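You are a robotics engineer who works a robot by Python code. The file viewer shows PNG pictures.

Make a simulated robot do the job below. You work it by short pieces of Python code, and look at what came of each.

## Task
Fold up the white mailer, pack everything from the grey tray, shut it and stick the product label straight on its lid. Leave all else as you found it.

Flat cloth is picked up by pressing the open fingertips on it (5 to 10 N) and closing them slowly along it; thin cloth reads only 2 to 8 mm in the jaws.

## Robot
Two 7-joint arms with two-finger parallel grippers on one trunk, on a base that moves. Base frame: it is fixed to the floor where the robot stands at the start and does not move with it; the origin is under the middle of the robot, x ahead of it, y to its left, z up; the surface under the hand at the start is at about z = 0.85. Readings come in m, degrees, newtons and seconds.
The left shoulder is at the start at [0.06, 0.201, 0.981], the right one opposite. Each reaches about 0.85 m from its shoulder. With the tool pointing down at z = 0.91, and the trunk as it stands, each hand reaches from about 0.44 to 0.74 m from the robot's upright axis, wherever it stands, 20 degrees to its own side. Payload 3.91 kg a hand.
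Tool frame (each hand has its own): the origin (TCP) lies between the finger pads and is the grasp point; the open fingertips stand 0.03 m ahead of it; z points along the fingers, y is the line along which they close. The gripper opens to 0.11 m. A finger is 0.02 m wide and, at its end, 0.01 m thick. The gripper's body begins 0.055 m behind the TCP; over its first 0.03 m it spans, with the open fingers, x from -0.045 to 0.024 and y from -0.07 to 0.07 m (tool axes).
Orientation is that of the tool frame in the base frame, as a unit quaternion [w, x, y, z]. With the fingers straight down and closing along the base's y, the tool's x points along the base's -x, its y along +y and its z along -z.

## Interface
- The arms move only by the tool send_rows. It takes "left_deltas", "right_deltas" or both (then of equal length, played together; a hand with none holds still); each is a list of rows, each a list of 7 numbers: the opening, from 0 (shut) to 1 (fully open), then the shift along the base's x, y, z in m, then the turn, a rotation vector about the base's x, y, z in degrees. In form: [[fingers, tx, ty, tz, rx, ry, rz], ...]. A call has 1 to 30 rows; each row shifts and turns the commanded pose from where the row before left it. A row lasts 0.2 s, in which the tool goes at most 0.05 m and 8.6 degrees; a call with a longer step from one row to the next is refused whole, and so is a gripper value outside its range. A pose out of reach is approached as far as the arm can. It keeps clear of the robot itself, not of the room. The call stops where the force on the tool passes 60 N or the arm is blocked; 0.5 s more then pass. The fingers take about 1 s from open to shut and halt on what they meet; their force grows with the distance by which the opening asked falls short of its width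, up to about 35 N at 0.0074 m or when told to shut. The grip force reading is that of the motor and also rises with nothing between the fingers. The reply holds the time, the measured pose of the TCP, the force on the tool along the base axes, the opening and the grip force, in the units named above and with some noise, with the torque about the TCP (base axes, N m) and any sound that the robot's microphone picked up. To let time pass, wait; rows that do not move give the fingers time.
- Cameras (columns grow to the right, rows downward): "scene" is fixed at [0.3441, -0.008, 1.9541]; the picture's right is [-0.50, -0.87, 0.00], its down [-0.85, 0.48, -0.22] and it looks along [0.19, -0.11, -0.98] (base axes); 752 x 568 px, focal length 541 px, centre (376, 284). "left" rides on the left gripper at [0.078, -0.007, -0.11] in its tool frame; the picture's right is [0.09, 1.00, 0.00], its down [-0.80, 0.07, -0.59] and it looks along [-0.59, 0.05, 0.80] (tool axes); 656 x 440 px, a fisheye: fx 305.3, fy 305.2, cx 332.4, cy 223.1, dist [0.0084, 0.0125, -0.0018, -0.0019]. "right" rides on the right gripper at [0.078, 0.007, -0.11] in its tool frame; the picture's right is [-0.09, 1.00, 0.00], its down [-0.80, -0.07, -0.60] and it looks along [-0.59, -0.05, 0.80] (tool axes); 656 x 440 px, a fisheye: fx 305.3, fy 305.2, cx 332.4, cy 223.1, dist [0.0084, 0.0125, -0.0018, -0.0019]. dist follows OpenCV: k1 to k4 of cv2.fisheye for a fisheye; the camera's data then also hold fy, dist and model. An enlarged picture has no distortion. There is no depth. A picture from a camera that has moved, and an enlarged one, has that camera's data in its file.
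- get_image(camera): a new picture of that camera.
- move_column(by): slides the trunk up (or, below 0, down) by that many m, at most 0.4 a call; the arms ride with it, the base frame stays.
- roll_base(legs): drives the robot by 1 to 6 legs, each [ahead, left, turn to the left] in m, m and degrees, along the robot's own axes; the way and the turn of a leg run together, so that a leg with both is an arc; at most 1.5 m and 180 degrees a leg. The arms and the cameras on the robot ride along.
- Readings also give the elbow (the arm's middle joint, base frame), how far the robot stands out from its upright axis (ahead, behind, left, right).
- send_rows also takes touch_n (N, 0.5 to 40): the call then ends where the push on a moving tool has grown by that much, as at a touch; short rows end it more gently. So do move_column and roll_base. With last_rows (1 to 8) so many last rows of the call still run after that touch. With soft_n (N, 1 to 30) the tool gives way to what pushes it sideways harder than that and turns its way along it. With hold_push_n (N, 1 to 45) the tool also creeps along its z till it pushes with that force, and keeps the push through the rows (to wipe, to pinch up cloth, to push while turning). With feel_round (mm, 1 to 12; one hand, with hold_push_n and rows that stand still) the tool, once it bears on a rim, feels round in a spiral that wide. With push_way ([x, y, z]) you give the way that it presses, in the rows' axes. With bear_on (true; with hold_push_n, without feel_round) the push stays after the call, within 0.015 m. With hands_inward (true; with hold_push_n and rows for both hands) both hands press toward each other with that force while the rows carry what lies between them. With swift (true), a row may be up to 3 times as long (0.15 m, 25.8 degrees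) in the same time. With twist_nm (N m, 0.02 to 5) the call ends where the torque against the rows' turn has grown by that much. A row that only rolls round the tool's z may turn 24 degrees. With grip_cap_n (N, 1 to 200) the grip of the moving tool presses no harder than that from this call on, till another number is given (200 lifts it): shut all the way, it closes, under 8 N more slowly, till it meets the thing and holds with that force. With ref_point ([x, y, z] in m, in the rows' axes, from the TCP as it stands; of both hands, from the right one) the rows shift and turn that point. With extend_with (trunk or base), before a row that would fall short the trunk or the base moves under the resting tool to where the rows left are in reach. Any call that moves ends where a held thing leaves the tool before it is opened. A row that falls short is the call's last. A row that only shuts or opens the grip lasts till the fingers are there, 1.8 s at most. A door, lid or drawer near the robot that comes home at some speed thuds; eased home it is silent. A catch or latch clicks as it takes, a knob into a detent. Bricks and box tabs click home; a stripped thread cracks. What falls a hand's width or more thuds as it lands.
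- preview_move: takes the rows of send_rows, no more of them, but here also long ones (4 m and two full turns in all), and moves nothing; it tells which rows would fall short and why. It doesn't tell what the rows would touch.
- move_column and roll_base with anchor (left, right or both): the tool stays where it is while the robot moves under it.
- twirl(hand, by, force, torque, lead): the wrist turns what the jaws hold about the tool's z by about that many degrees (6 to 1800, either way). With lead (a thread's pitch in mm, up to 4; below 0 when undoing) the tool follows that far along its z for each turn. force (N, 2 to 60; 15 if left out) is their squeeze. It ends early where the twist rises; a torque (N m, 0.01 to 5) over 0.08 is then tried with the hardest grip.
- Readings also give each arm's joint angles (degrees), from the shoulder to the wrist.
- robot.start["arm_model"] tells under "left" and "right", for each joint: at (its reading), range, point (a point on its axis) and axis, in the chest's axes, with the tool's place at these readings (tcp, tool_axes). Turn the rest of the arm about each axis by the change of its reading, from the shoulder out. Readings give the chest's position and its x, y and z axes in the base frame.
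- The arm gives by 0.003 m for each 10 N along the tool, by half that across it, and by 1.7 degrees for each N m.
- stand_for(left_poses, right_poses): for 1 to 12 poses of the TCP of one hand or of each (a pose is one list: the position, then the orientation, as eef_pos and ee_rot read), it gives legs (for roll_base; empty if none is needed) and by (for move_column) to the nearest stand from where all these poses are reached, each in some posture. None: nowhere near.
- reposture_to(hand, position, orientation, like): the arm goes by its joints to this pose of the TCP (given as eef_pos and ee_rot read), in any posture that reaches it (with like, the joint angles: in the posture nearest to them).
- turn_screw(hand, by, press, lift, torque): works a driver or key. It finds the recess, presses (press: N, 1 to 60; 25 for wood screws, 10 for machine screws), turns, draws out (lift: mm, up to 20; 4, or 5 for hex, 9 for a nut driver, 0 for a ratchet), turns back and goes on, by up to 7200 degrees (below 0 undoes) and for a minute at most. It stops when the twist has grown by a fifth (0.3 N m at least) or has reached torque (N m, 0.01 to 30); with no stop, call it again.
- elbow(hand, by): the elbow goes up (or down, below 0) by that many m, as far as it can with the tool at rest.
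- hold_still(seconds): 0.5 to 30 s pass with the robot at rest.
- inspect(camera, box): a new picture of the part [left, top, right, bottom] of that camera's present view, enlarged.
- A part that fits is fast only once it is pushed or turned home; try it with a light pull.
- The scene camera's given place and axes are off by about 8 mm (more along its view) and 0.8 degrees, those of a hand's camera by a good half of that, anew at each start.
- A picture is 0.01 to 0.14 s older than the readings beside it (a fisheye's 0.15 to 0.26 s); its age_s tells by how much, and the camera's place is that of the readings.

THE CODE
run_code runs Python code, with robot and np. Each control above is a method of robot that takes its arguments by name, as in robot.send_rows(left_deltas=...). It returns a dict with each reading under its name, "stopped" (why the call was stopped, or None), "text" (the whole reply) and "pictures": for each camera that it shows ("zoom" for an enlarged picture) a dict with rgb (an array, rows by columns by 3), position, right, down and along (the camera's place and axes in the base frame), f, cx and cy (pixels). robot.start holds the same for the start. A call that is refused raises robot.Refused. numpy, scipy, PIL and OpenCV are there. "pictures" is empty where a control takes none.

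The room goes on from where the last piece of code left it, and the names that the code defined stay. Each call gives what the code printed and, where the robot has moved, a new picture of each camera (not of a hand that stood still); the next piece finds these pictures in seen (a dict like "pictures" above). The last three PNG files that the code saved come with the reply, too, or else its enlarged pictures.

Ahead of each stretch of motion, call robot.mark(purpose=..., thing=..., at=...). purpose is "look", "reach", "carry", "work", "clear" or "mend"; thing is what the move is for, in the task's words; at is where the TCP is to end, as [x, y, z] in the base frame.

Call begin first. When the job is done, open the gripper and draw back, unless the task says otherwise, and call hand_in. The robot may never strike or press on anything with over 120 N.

Request:
begin()

```text
The code runs in /workdir/runs/start0.
t: 0.0
left_eef_pos: [0.3738, -0.0506, 1.1379]
left_ee_rot: [-0.001, 0.0, 1.0, 0.001]
left_contact_force: [-0.7, 0.0, -0.6]
left_wrist_torque: [0.03, 0.0, 0.0]
left_gripper_width: 0.1097
left_finger_force: 0.2
left_joint angles: [-50.3, 29.7, -2.1, 67.6, -12.2, 97.8, 48.2]
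left_elbow: [0.1683, 0.179, 1.3016]
right_eef_pos: [0.2912, -0.4141, 1.0671]
right_ee_rot: [-0.001, 0.0, 1.0, 0.001]
right_contact_force: [-0.7, -0.7, -0.4]
right_wrist_torque: [0.03, -0.05, 0.02]
right_gripper_width: 0.1099
right_finger_force: 0.1
right_joint angles: [25.6, -10.6, 1.8, 98.0, -18.0, 84.6, -23.3]
right_elbow: [0.0045, -0.2939, 1.3021]
trunk travel left (down, up): [-0.425, 0.165]
robot x, y, heading: [-0.0002, -0.0006, -0.1]
stands out: [0.427, 0.287, 0.298, 0.484]
chest position: [0.0013, -0.0002, 0.9803]
chest axes: [[1.0, 0.0, -0.0011], [0.0, 1.0, 0.001], [0.0011, -0.001, 1.0]]
at 0 s; pictures: scene, right, left
```

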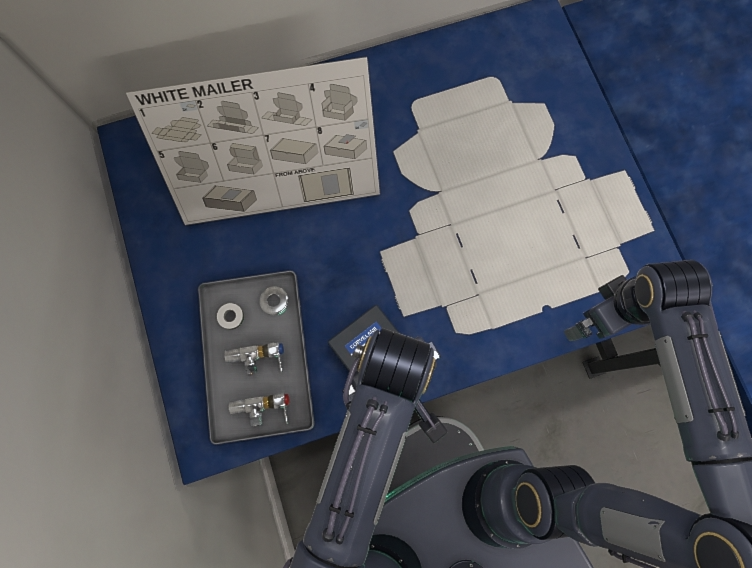

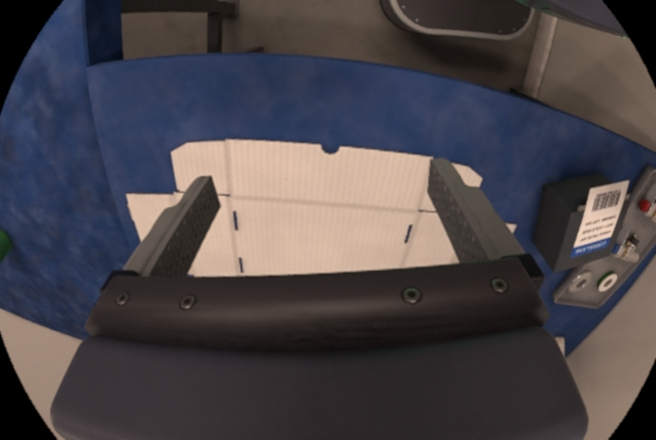

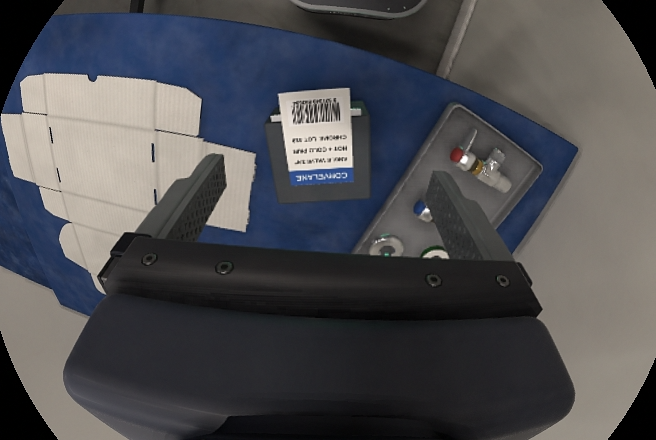

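```python
import numpy as np
from PIL import Image
print(robot.start.keys())
for k,v in robot.start.items():
    if k not in('pictures','text'): print(k,v)
for c,p in robot.start['pictures'].items():
    print(c,{k:(v if k!='rgb' else v.shape) for k,v in p.items()})
r=robot.inspect(camera='scene',box=[120,50,390,230])
print(r['text'])
Image.fromarray(r['pictures']['zoom']['rgb']).save('card.png')
print({k:(v if k!='rgb' else v.shape) for k,v in r['pictures']['zoom'].items()})
r=robot.inspect(camera='scene',box=[370,65,670,345])
Image.fromarray(r['pictures']['zoom']['rgb']).save('box.png')
r=robot.inspect(camera='scene',box=[185,260,445,455])
Image.fromarray(r['pictures']['zoom']['rgb']).save('tray.png')
```

```text
dict_keys(['stopped', 'text', 't', 'left_eef_pos', 'left_ee_rot', 'left_contact_force', 'left_wrist_torque', 'left_gripper_width', 'left_finger_force', 'left_joint angles', 'left_elbow', 'right_eef_pos', 'right_ee_rot', 'right_contact_force', 'right_wrist_torque', 'right_gripper_width', 'right_finger_force', 'right_joint angles', 'right_elbow', 'trunk travel left (down, up)', 'robot x, y, heading', 'stands out', 'chest position', 'chest axes', 'pictures', 'arm_model'])
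stopped None
t 0.0
left_eef_pos [0.3738, -0.0506, 1.1379]
left_ee_rot [-0.001, 0.0, 1.0, 0.001]
left_contact_force [-0.7, 0.0, -0.6]
left_wrist_torque [0.03, 0.0, 0.0]
left_gripper_width 0.1097
left_finger_force 0.2
left_joint angles [-50.3, 29.7, -2.1, 67.6, -12.2, 97.8, 48.2]
left_elbow [0.1683, 0.179, 1.3016]
right_eef_pos [0.2912, -0.4141, 1.0671]
right_ee_rot [-0.001, 0.0, 1.0, 0.001]
right_contact_force [-0.7, -0.7, -0.4]
right_wrist_torque [0.03, -0.05, 0.02]
right_gripper_width 0.1099
right_finger_force 0.1
right_joint angles [25.6, -10.6, 1.8, 98.0, -18.0, 84.6, -23.3]
right_elbow [0.0045, -0.2939, 1.3021]
trunk travel left (down, up) [-0.425, 0.165]
robot x, y, heading [-0.0002, -0.0006, -0.1]
stands out [0.427, 0.287, 0.298, 0.484]
chest position [0.0013, -0.0002, 0.9803]
chest axes [[1.0, 0.0, -0.0011], [0.0, 1.0, 0.001], [0.0011, -0.001, 1.0]]
arm_model {'left': {'at': [-50.29, 29.69, -2.15, 67.58, -12.24, 97.78, 48.22], 'range': [[-129.0, 129.0], [-84.0, 118.0], [-147.0, 147.0], [2.0, 152.0], [-164.0, 164.0], [-115.0, 115.0], [-172.0, 172.0]], 'point': [[0.0591, 0.147, -0.151], [0.059, 0.2023, 0.0001], [0.091, 0.1963, 0.0961], [0.1656, 0.1824, 0.3202], [0.2315, 0.1086, 0.3339], [0.3715, -0.0481, 0.3629], [0.3716, -0.0482, 0.2929]], 'axis': [[-0.001, 0.3438, 0.9391], [0.7695, 0.6, -0.2189], [-0.3155, 0.0591, -0.9471], [0.7481, 0.6295, -0.2099], [-0.66, 0.7387, -0.1367], [0.7457, 0.6662, 0.0002], [-0.0011, 0.0009, 1.0]], 'slides': [False, False, False, False, False, False, False], 'tcp': [0.3717, -0.0483, 0.1579], 'tool_axes': [[-1.0, 0.0001, -0.0011], [0.0001, 1.0, -0.0009], [0.0011, -0.0009, -1.0]]}, 'right': {'at': [25.56, -10.64, 1.78, 97.98, -18.03, 84.57, -23.34], 'range': [[-129.0, 129.0], [-84.0, 118.0], [-147.0, 147.0], [2.0, 152.0], [-164.0, 164.0],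 [-115.0, 115.0], [-172.0, 172.0]], 'point': [[0.0591, -0.1454, -0.1508], [0.059, -0.2005, 0.0005], [0.042, -0.227, 0.0969], [0.0023, -0.2888, 0.3218], [0.0936, -0.3282, 0.3125], [0.2875, -0.4119, 0.2927], [0.2876, -0.4119, 0.2227]], 'axis': [[0.001, 0.342, -0.9397], [0.4311, 0.8477, 0.309], [-0.1676, -0.2612, 0.9506], [0.4033, 0.8617, 0.3079], [0.9141, -0.3946, -0.0933], [0.3963, 0.9181, -0.0002], [0.0012, -0.0008, -1.0]], 'slides': [False, False, False, False, False, False, False], 'tcp': [0.2878, -0.412, 0.0877], 'tool_axes': [[-1.0, 0.0001, -0.0012], [0.0001, 1.0, -0.0008], [0.0012, -0.0008, -1.0]]}}
scene {'position': array([ 0.3441, -0.008 ,  1.9541]), 'right': array([-0.4951, -0.8688,  0.    ]), 'down': array([-0.8479,  0.4832, -0.2184]), 'along': array([ 0.1897, -0.1081, -0.9759]), 'f': 541.0, 'cx': 376.0, 'cy': 284.0, 'age_s': 0.034, 'rgb': (568, 752, 3)}
right {'position': array([ 0.2124, -0.4083,  1.177 ]), 'right': array([0.0889, 0.996 , 0.0018]), 'down': array([ 0.801 , -0.0725,  0.5943]), 'along': array([ 0.592 , -0.0514, -0.8043]), 'f': 305.3, 'cx': 332.4, 'cy': 223.1, 'fy': 305.2, 'dist': array([ 0.0084,  0.0125, -0.0018, -0.0019]), 'model': 'fisheye', 'age_s': 0.185, 'rgb': (440, 656, 3)}
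left {'position': array([ 0.2957, -0.057 ,  1.2462]), 'right': array([-8.840e-02,  9.961e-01,  4.000e-04]), 'down': array([0.8014, 0.0709, 0.5938]), 'along': array([ 0.5916,  0.0528, -0.8046]), 'f': 305.3, 'cx': 332.4, 'cy': 223.1, 'fy': 305.2, 'dist': array([ 0.0084,  0.0125, -0.0018, -0.0019]), 'model': 'fisheye', 'age_s': 0.178, 'rgb': (440, 656, 3)}
2.78 times; it has an f, cx and cy of its own
{'position': array([ 0.3441, -0.008 ,  1.9541]), 'right': array([-0.4951, -0.8688,  0.    ]), 'down': array([-0.8479,  0.4832, -0.2184]), 'along': array([ 0.1897, -0.1081, -0.9759]), 'f': 1506.6, 'cx': 713.0, 'cy': 685.1, 'age_s': 0.034, 'rgb': (568, 752, 3)}
at 0 s; pictures: card.png, box.png, tray.png
```

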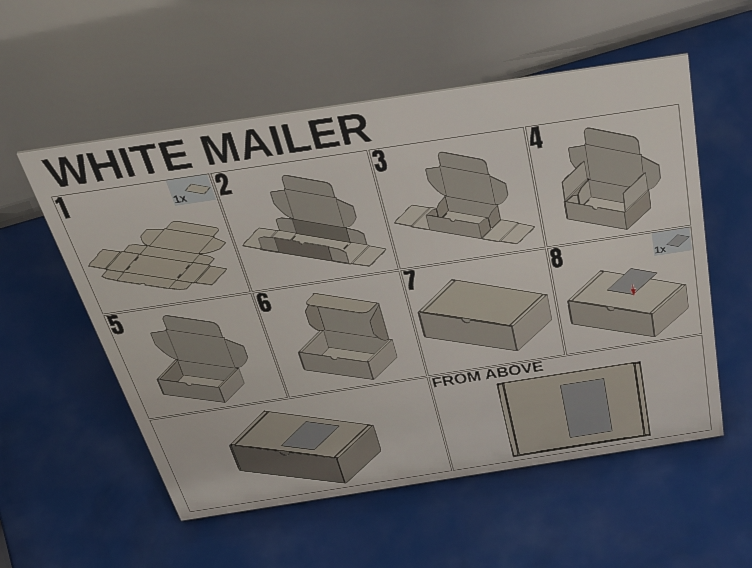

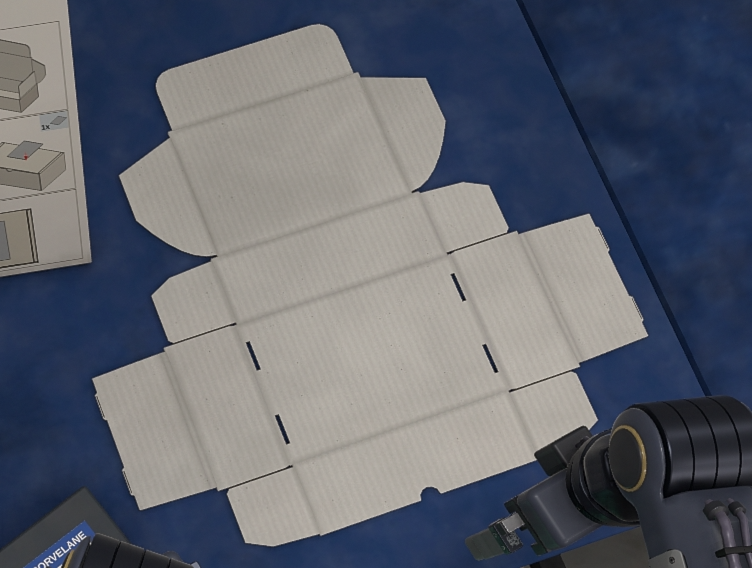

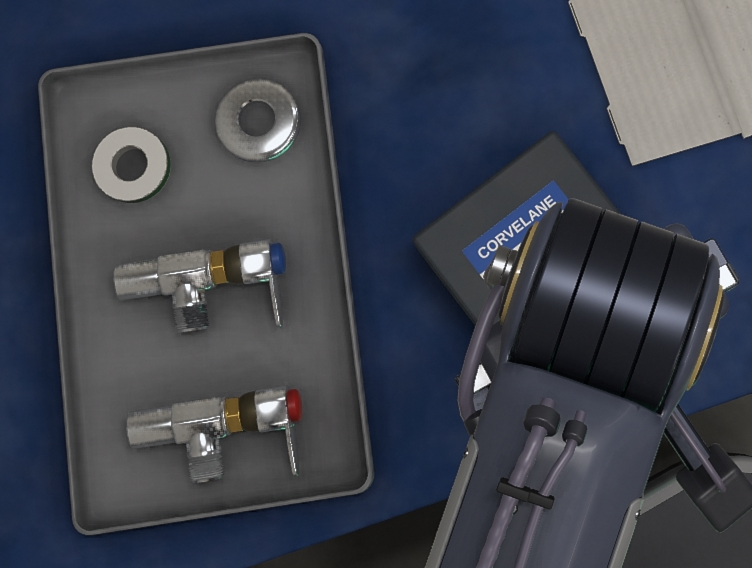

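```python
def zoom(cam,box,name=None):
    r=robot.inspect(camera=cam,box=box)
    p=r['pictures']['zoom']
    if name: Image.fromarray(p['rgb']).save(name)
    return p
a=zoom('scene',[135,90,260,185],'c1.png')
a=zoom('scene',[250,75,375,170],'c2.png')
a=zoom('scene',[255,125,380,220],'c3.png')
```

```text
at 0 s; pictures: c1.png, c2.png, c3.png
```

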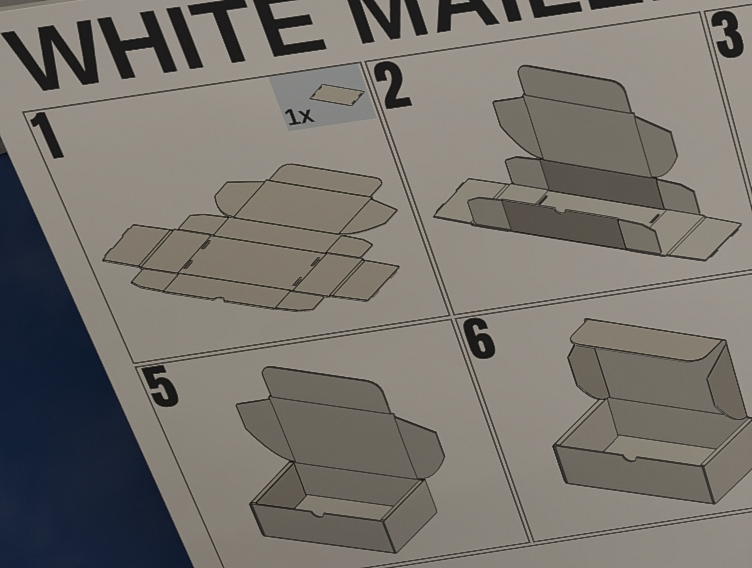

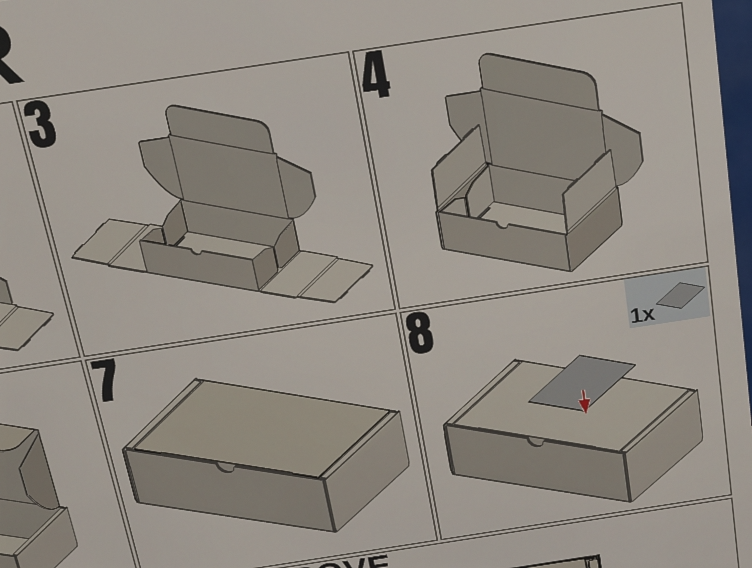

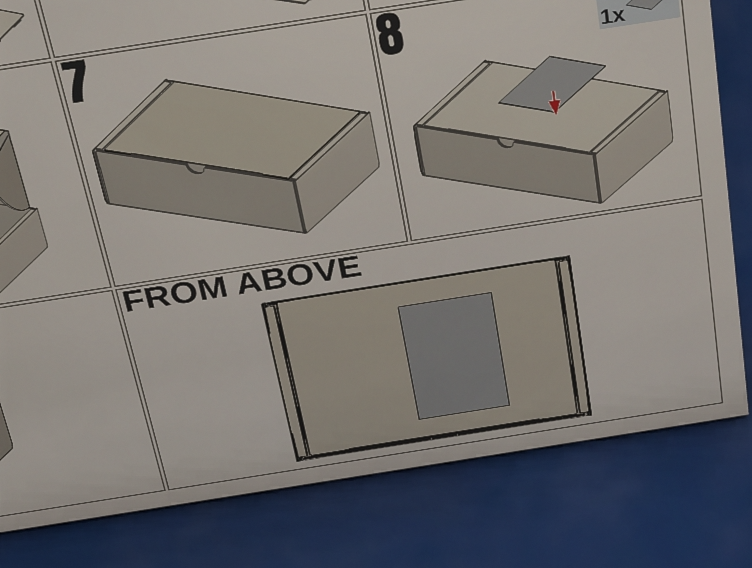

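```python
pl_label=zoom('left',[245,70,395,215],'l1.png')
pr_label=zoom('right',[520,160,656,300],'r1.png')
pl_tray=zoom('left',[350,90,570,270],'l2.png')
for p in (pl_label,pr_label,pl_tray): print({k:(v if k!='rgb' else v.shape) for k,v in p.items()})
```

```text
{'position': array([ 0.2957, -0.057 ,  1.2462]), 'right': array([-8.840e-02,  9.961e-01,  4.000e-04]), 'down': array([0.8014, 0.0709, 0.5938]), 'along': array([ 0.5916,  0.0528, -0.8046]), 'f': 1196.7, 'cx': 384.2, 'cy': 680.4, 'age_s': 0.178, 'rgb': (656, 656, 3)}
{'position': array([ 0.2124, -0.4083,  1.177 ]), 'right': array([0.0889, 0.996 , 0.0018]), 'down': array([ 0.801 , -0.0725,  0.5943]), 'along': array([ 0.592 , -0.0514, -0.8043]), 'f': 614.1, 'cx': -430.9, 'cy': 303.3, 'age_s': 0.185, 'rgb': (656, 656, 3)}
{'position': array([ 0.2957, -0.057 ,  1.2462]), 'right': array([-8.840e-02,  9.961e-01,  4.000e-04]), 'down': array([0.8014, 0.0709, 0.5938]), 'along': array([ 0.5916,  0.0528, -0.8046]), 'f': 656.3, 'cx': -38.3, 'cy': 458.6, 'age_s': 0.178, 'rgb': (656, 656, 3)}
at 0 s; pictures: l1.png, r1.png, l2.png
```

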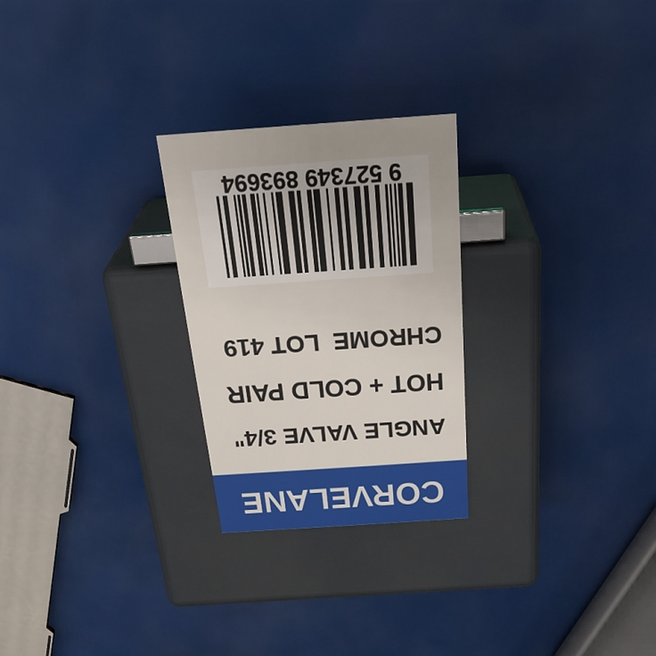

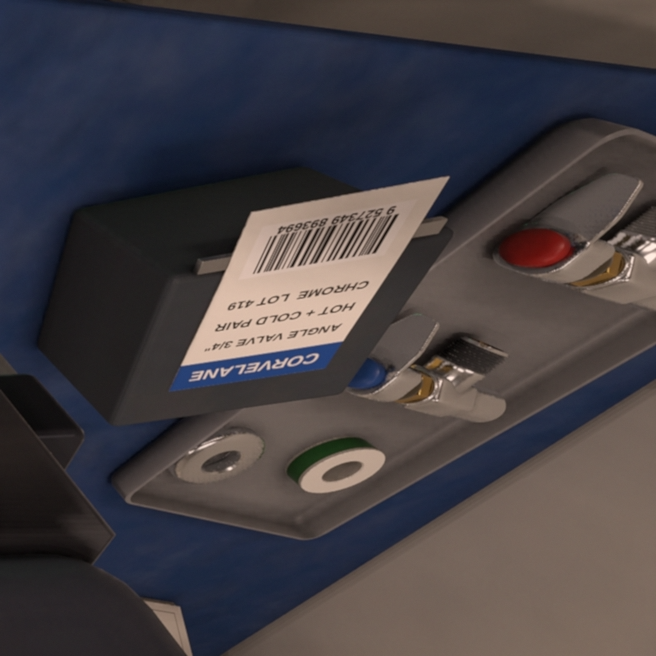

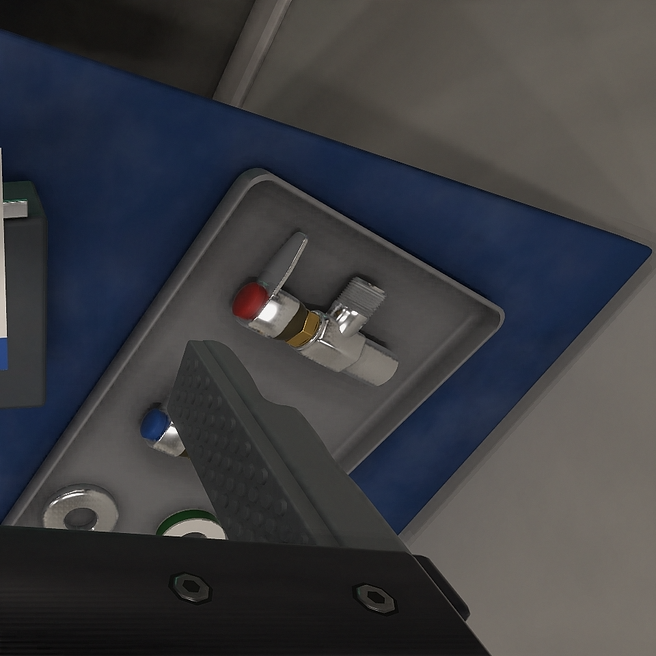

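```python
import cv2
from scipy.spatial.transform import Rotation as Rot
np.set_printoptions(precision=4,suppress=True,linewidth=160)
def ray(p,u,v):
    fx=p['f']; fy=p.get('fy',fx)
    x=(u-p['cx'])/fx; y=(v-p['cy'])/fy
    if p.get('model')=='fisheye':
        k=p['dist']; rd=np.hypot(x,y); th=rd
        for _ in range(20):
            th=rd/(1+k[0]*th**2+k[1]*th**4+k[2]*th**6+k[3]*th**8)
        s=np.sin(th)/max(rd,1e-9)
        d=np.array([x*s,y*s,np.cos(th)])
    else: d=np.array([x,y,1.0])
    w=d[0]*np.array(p['right'])+d[1]*np.array(p['down'])+d[2]*np.array(p['along'])
    return np.array(p['position']),w/np.linalg.norm(w)
def onz(p,u,v,z):
    o,d=ray(p,u,v); return o+d*(z-o[2])/d[2]
def onplane(p,u,v,p0,n):
    o,d=ray(p,u,v); return o+d*np.dot(np.array(p0)-o,n)/np.dot(d,n)
def proj(p,P):
    P=np.asarray(P,float); q=P-np.array(p['position'])
    x=q@np.array(p['right']); y=q@np.array(p['down']); z=q@np.array(p['along'])
    fx=p['f']; fy=p.get('fy',fx)
    if p.get('model')=='fisheye':
        k=p['dist']; r=np.hypot(x,y); th=np.arctan2(r,z)
        td=th*(1+k[0]*th**2+k[1]*th**4+k[2]*th**6+k[3]*th**8)
        s=td/np.maximum(r,1e-9)
        return np.stack([p['cx']+fx*x*s,p['cy']+fy*y*s],-1)
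    return np.stack([p['cx']+fx*x/z,p['cy']+fy*y/z],-1)
def tri(obs):
    A=np.zeros((3,3)); b=np.zeros(3); rs=[]
    for p,u,v in obs:
        o,d=ray(p,u,v); M=np.eye(3)-np.outer(d,d); A+=M; b+=M@o; rs.append((o,M))
    P=np.linalg.solve(A,b)
    return P,[round(float(np.linalg.norm(M@(P-o))),4) for o,M in rs]
def ortho(p,xr,yr,z,res=0.001):
    xs=np.arange(xr[1],xr[0],-res); ys=np.arange(yr[1],yr[0],-res)
    X,Y=np.meshgrid(xs,ys,indexing='ij')
    uv=proj(p,np.stack([X,Y,np.full_like(X,z)],-1)).astype(np.float32)
    return cv2.remap(p['rgb'],uv[...,0],uv[...,1],cv2.INTER_CUBIC)
S0=robot.start['pictures']
ims=[ortho(S0[c],(0.1,1.0),(-0.8,0.4),0.85,0.0012) for c in ('scene','left','right')]
for i,im in enumerate(ims):
    for x in np.arange(0.2,1.0,0.1):
        cv2.line(im,(0,int((1.0-x)/0.0012)),(1000,int((1.0-x)/0.0012)),(255,255,0),1); cv2.putText(im,'%.1f'%x,(2,int((1.0-x)/0.0012)-2),0,0.5,(255,255,0))
    for y in np.arange(-0.7,0.4,0.1):
        cv2.line(im,(int((0.4-y)/0.0012),0),(int((0.4-y)/0.0012),750),(255,255,0),1); cv2.putText(im,'%.1f'%y,(int((0.4-y)/0.0012)+2,12),0,0.5,(255,255,0))
    Image.fromarray(im).save(f'o{i}.png')
```

```text
at 0 s; pictures: o0.png, o1.png, o2.png
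```

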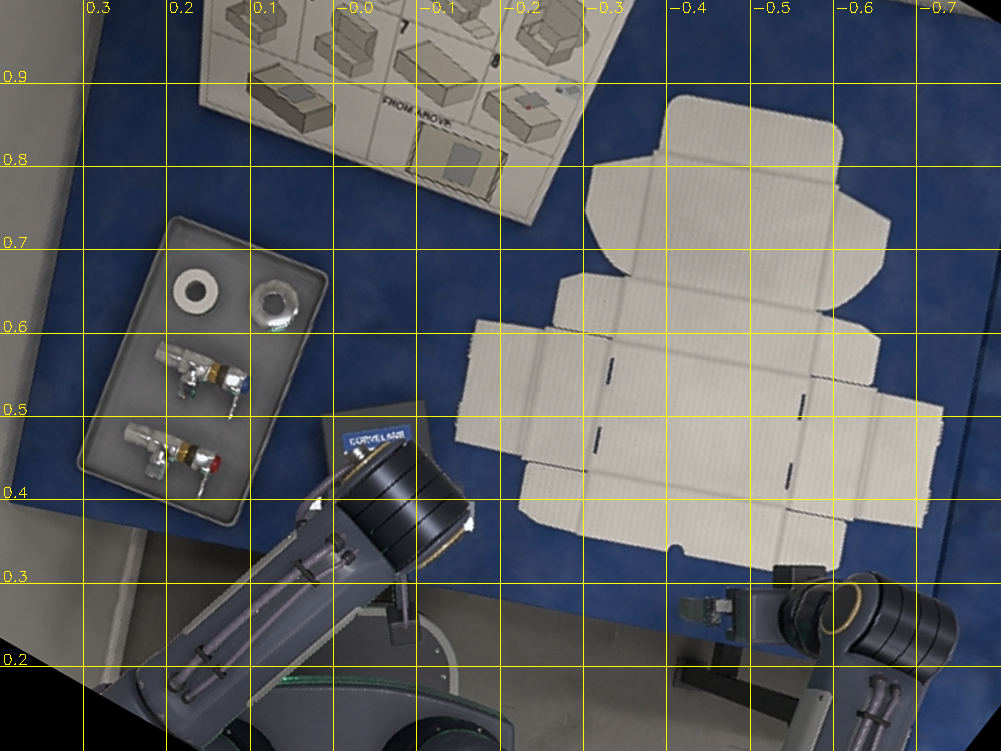

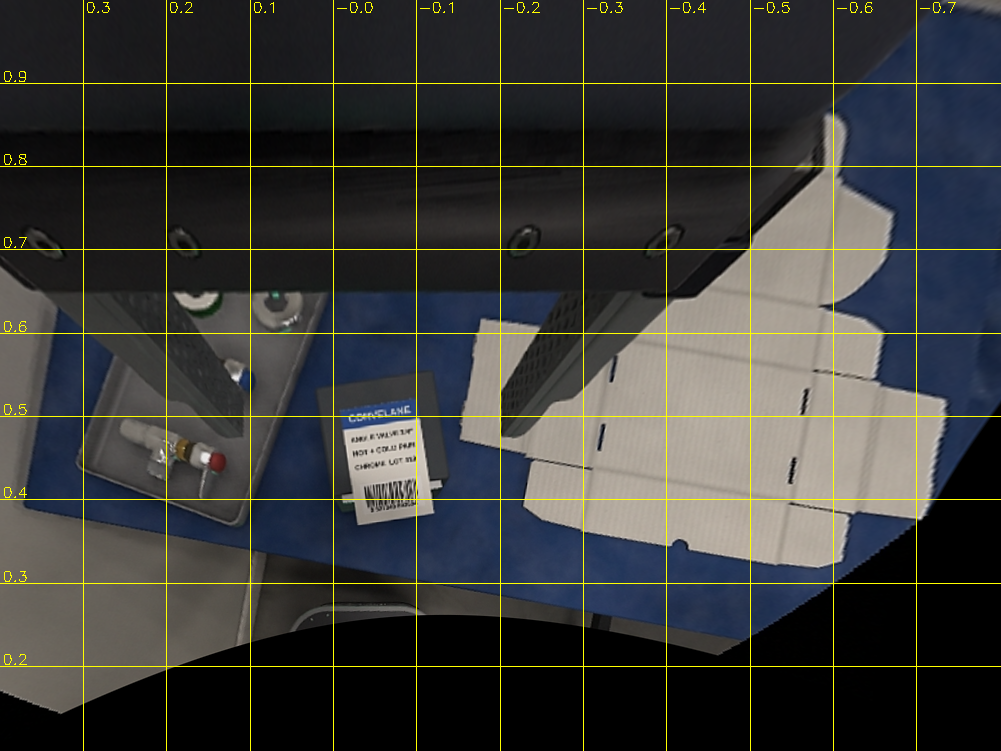

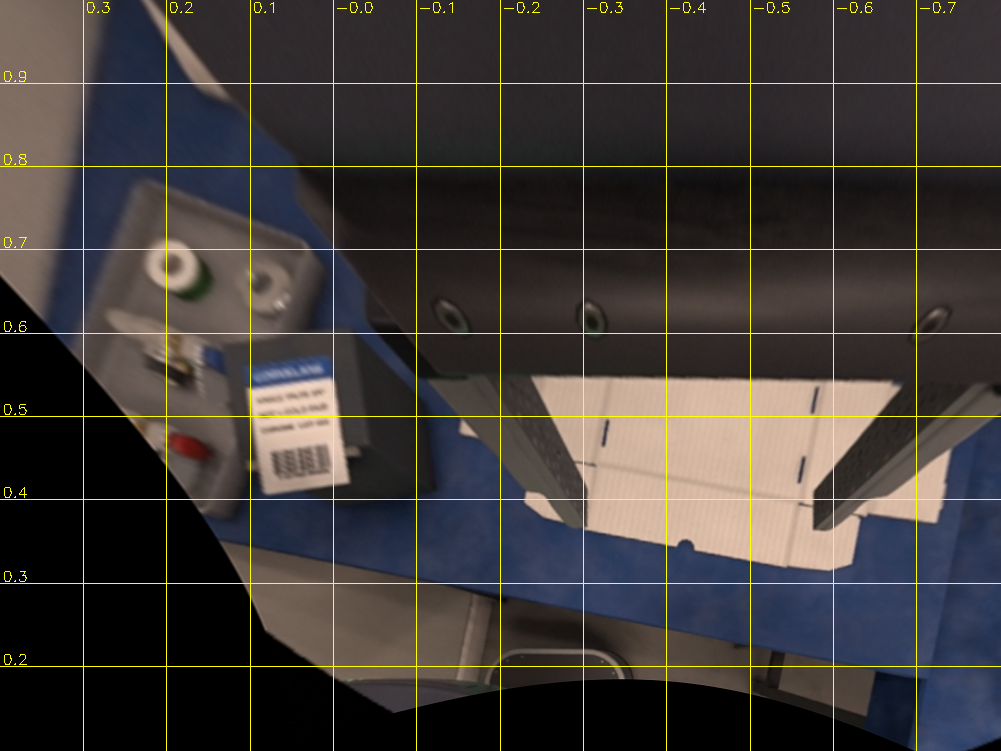

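```python
def mosaic(cam,boxes): return [zoom(cam,b) for b in boxes]
tiles=[[x,y,x+125,y+94] for x in (370,460,550) for y in (65,130,195,255)]
M0=mosaic('scene',tiles)
def ortho_f(ps,org,ang,ur,vr,z,res):
    us=np.arange(ur[1],ur[0],-res); vs=np.arange(vr[1],vr[0],-res)
    U,V=np.meshgrid(us,vs,indexing='ij'); c,s=np.cos(np.radians(ang)),np.sin(np.radians(ang))
    P=np.stack([org[0]+c*U-s*V,org[1]+s*U+c*V,np.full_like(U,z)],-1)
    out=np.zeros(U.shape+(3,)); W=np.zeros(U.shape)
    for p in ps:
        uv=proj(p,P).astype(np.float32); h,w=p['rgb'].shape[:2]
        wt=np.clip(np.minimum(np.minimum(uv[...,0],w-1-uv[...,0]),np.minimum(uv[...,1],h-1-uv[...,1])),0,None)
        out+=wt[...,None]*cv2.remap(p['rgb'],uv[...,0],uv[...,1],cv2.INTER_LINEAR); W+=wt
    return (out/np.maximum(W,1e-6)[...,None]).astype(np.uint8)
def grid(im,ur,vr,res,step=0.05):
    im=im.copy()
    for x in np.arange(np.ceil(ur[0]/step)*step,ur[1],step):
        r=int(round((ur[1]-x)/res)); cv2.line(im,(0,r),(12,r),(255,255,0),1); cv2.putText(im,'%.2f'%x,(14,r+4),0,0.4,(255,255,0))
        for y in np.arange(np.ceil(vr[0]/step)*step,vr[1],step):
            c=int(round((vr[1]-y)/res)); cv2.drawMarker(im,(c,r),(255,0,0),cv2.MARKER_CROSS,5,1)
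    for y in np.arange(np.ceil(vr[0]/step)*step,vr[1],step):
        c=int(round((vr[1]-y)/res)); cv2.putText(im,'%.2f'%y,(c-15,12),0,0.4,(255,255,0))
    return im
im=ortho_f(M0,(0.47,-0.437),-10.5,(-0.17,0.43),(-0.32,0.32),0.852,0.0005)
Image.fromarray(grid(im,(-0.17,0.43),(-0.32,0.32),0.0005)).save('blank.png')
```

```text
at 0 s; pictures: blank.png
```

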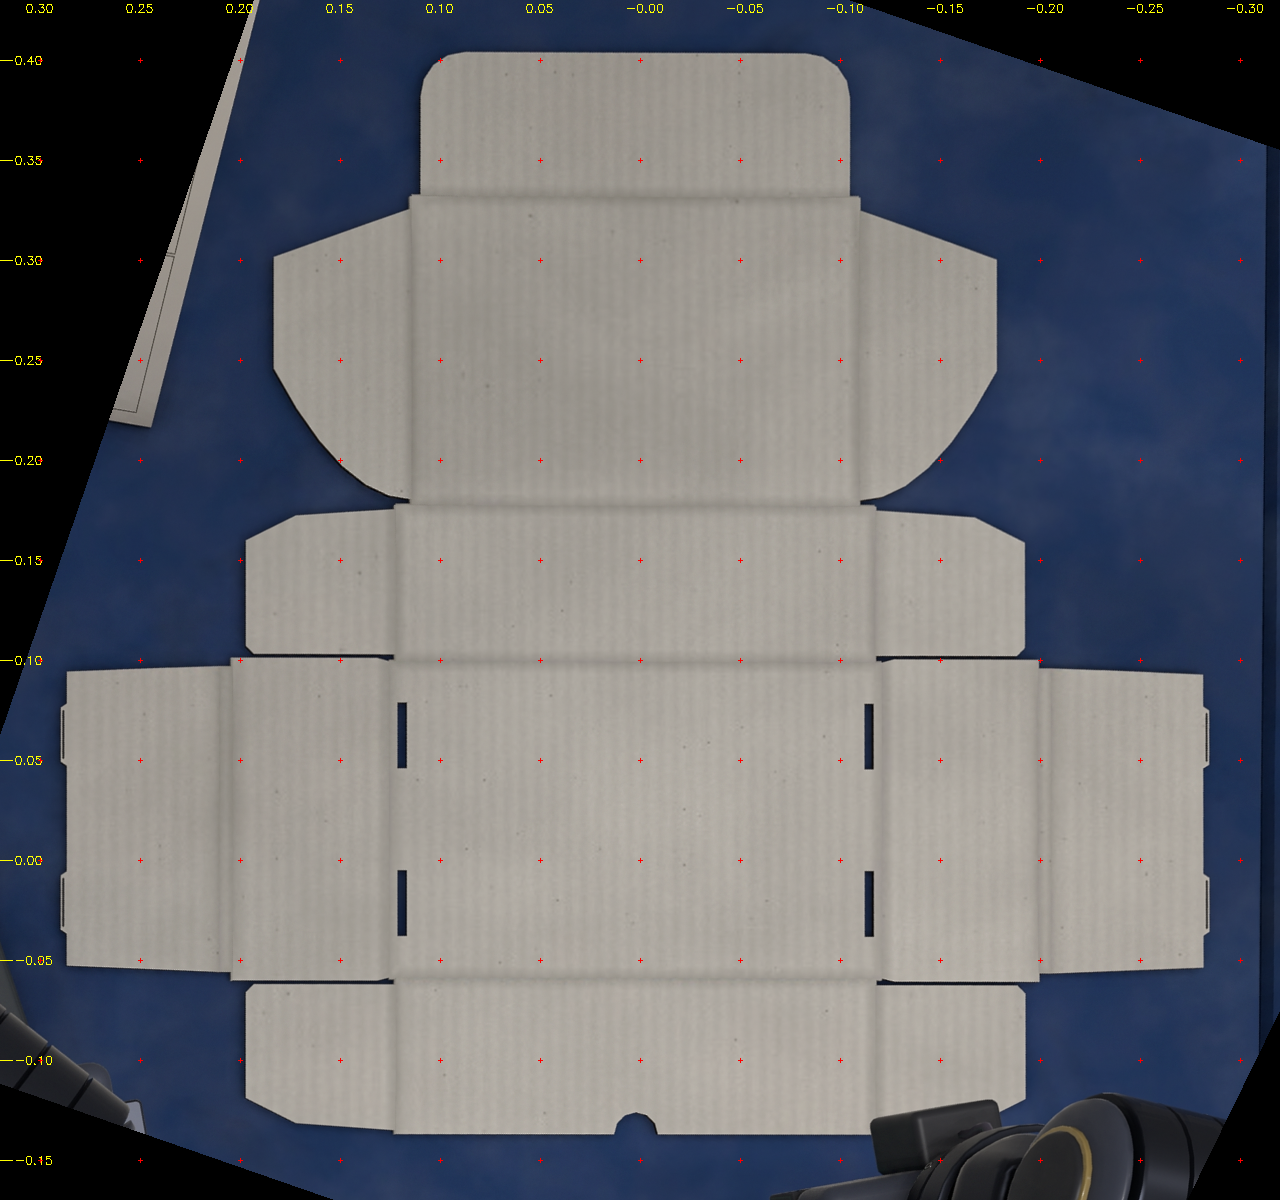

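```python
zl1=zoom('left',[140,85,270,235],'l1.png')
zl2=zoom('left',[0,60,130,200],'l2.png')
zr1=zoom('right',[115,125,255,265],'r1.png')
```

```text
at 0 s; pictures: l1.png, l2.png, r1.png
```

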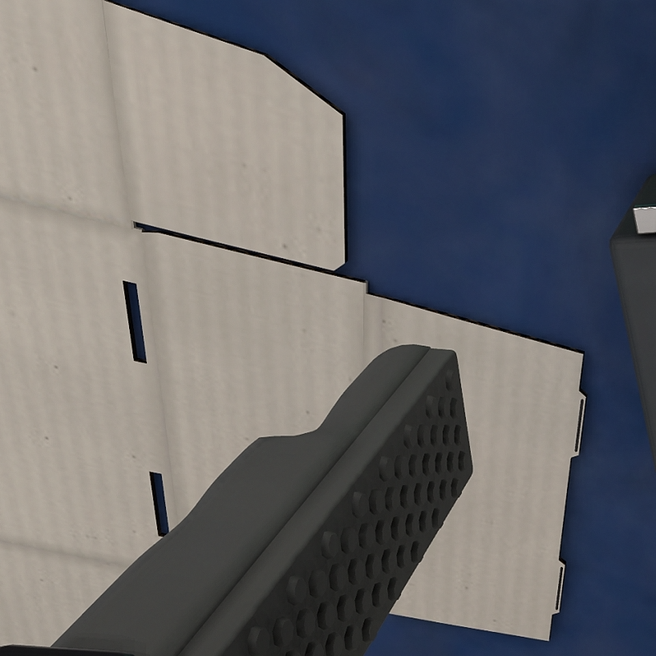

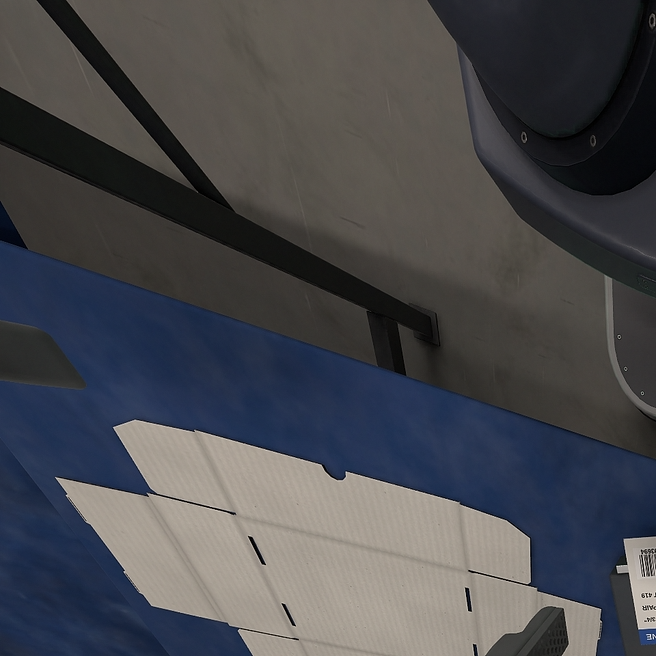

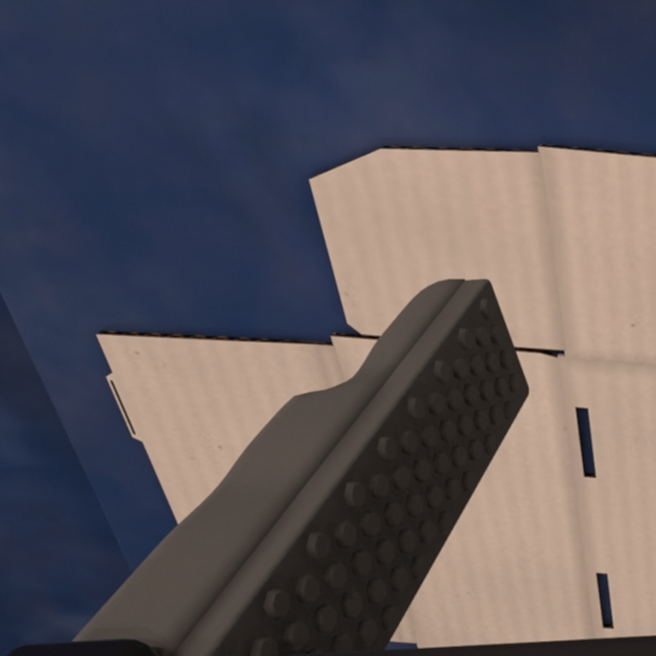

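```python
def Bf(org,ang):
    c,s=np.cos(np.radians(ang)),np.sin(np.radians(ang))
    return lambda u,v,z=0.852: np.array([org[0]+c*u-s*v,org[1]+s*u+c*v,z])
B0=Bf((0.47,-0.437),-10.5)
def bl(px,py): return B0(0.43-py*0.0005,0.32-px*0.0005)
sc=S0['scene']
def sobs(px,py):
    uv=proj(sc,bl(px,py)); return (sc,uv[0],uv[1])
print('L inner wall front corner',tri([sobs(67,965),(zl1,583,353)]))
print('L slot front end',tri([sobs(402,936),(zl1,130,282)]))
print('L ear corner',tri([sobs(246,1098),(zl1,342,114)]))
print('L inner wall back corner',tri([sobs(67,672),(zl1,549,640)]))
print('R slot front end',tri([sobs(869,937),(zr1,582,408)]), tri([(zl2,251,536),(zr1,582,408)]))
print('R inner wall front corner',tri([sobs(1203,967),(zr1,97,335)]),tri([(zl2,56,478),(zr1,97,335)]))
print('R ear corner',tri([sobs(1025,1099),(zr1,310,180)]),tri([(zl2,114,428),(zr1,310,180)]))
a=zoom('scene',[555,250,720,375],'h1.png')
a=zoom('right',[100,150,300,330],'h2.png')
a=zoom('scene',[330,300,470,460],'h3.png')
```

```text
L inner wall front corner (array([ 0.4689, -0.146 ,  0.8622]), [0.0016, 0.0016])
L slot front end (array([ 0.454 , -0.309 ,  0.8636]), [0.0012, 0.0012])
L ear corner (array([ 0.3882, -0.2174,  0.8722]), [0.0003, 0.0003])
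L inner wall back corner (array([ 0.6132, -0.1726,  0.8569]), [0.0009, 0.0009])
R slot front end (array([ 0.4111, -0.5444,  0.8627]), [0.0064, 0.0064]) (array([ 0.4255, -0.5608,  0.8395]), [0.0022, 0.0022])
R inner wall front corner (array([ 0.3635, -0.6942,  0.8744]), [0.0043, 0.0043]) (array([ 0.3828, -0.7397,  0.8315]), [0.0008, 0.0008])
R ear corner (array([ 0.3166, -0.5975,  0.8757]), [0.0054, 0.0054]) (array([ 0.33  , -0.6303,  0.8345]), [0.0003, 0.0003])
at 0 s; pictures: h1.png, h2.png, h3.png
```

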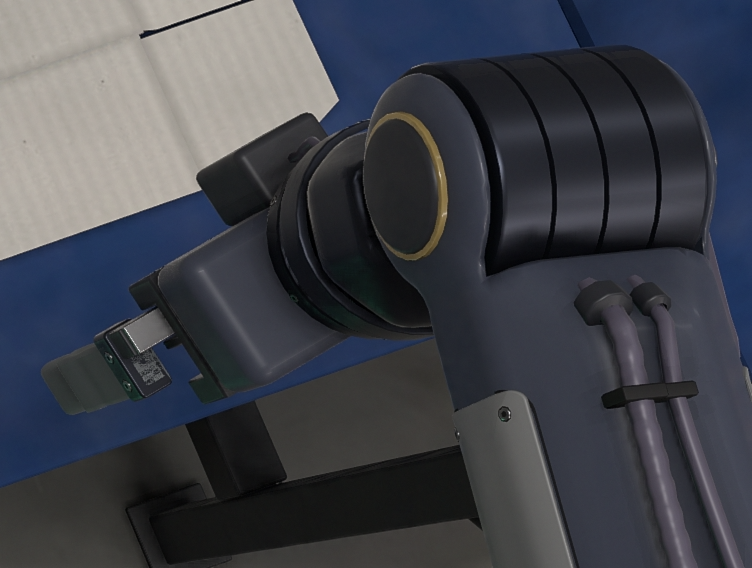

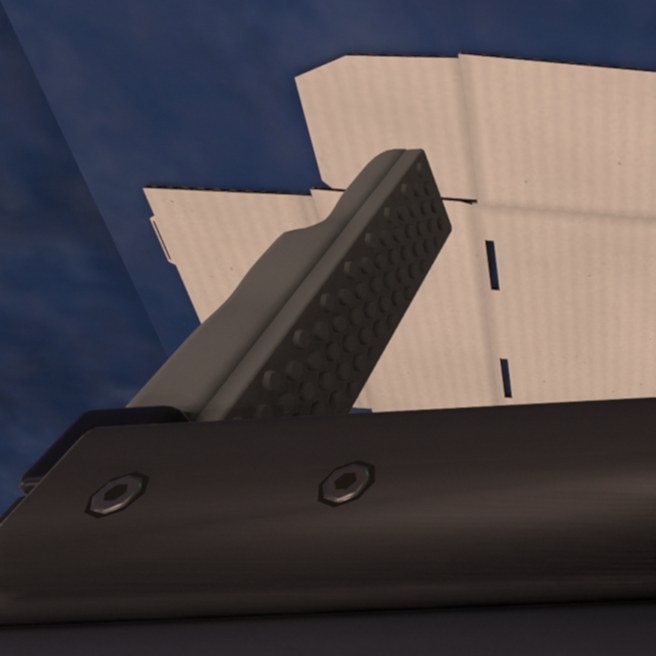

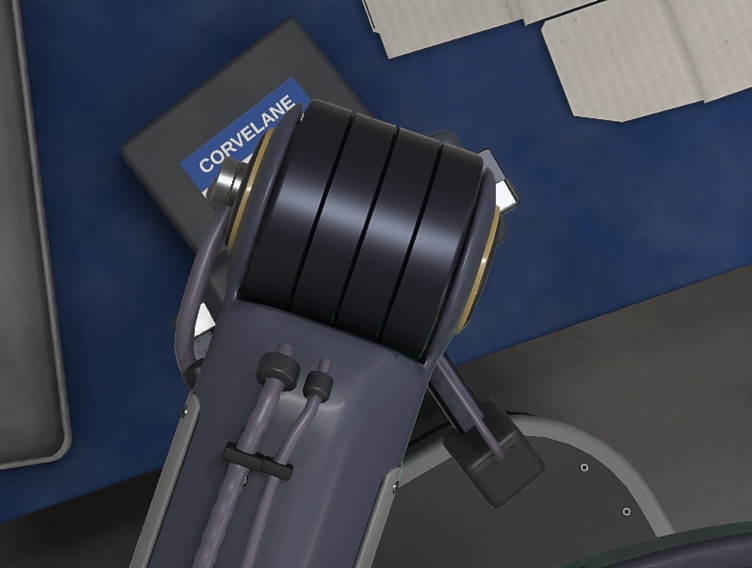

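```python
a1=zoom('right',[30,0,300,140],'h1.png')
a2=zoom('scene',[440,270,752,568],'h2.png')
a3=zoom('right',[0,100,150,380],'h3.png')
for n,(u,v) in dict(foot=(590,368),leg=(604,343),bar=(655,357)).items():
    print(n,[onz(sc,u,v,z) for z in (0,0.15,0.4,0.8)])
print('table corners',[onz(sc,u,v,0.85) for u,v in [(183,485),(97,126),(560,3),(680,255),(752,410),(630,335),(745,400)]])
```

```text
foot [array([ 0.0775, -0.737 ,  0.    ]), array([ 0.0979, -0.6811,  0.15  ]), array([ 0.132 , -0.5878,  0.4   ]), array([ 0.1866, -0.4386,  0.8   ])]
leg [array([ 0.1263, -0.832 ,  0.    ]), array([ 0.143 , -0.7687,  0.15  ]), array([ 0.1709, -0.6633,  0.4   ]), array([ 0.2155, -0.4947,  0.8   ])]
bar [array([-0.0058, -0.9622,  0.    ]), array([ 0.021, -0.889,  0.15 ]), array([ 0.0658, -0.7669,  0.4   ]), array([ 0.1374, -0.5716,  0.8   ])]
table corners [array([0.3977, 0.3903, 0.85  ]), array([1.1826, 0.2327, 0.85  ]), array([ 0.9352, -0.846 ,  0.85  ]), array([ 0.2948, -0.7205,  0.85  ]), array([-0.0343, -0.6525,  0.85  ]), array([ 0.2082, -0.5293,  0.85  ]), array([-0.0119, -0.6526,  0.85  ])]
at 0 s; pictures: h1.png, h2.png, h3.png
```

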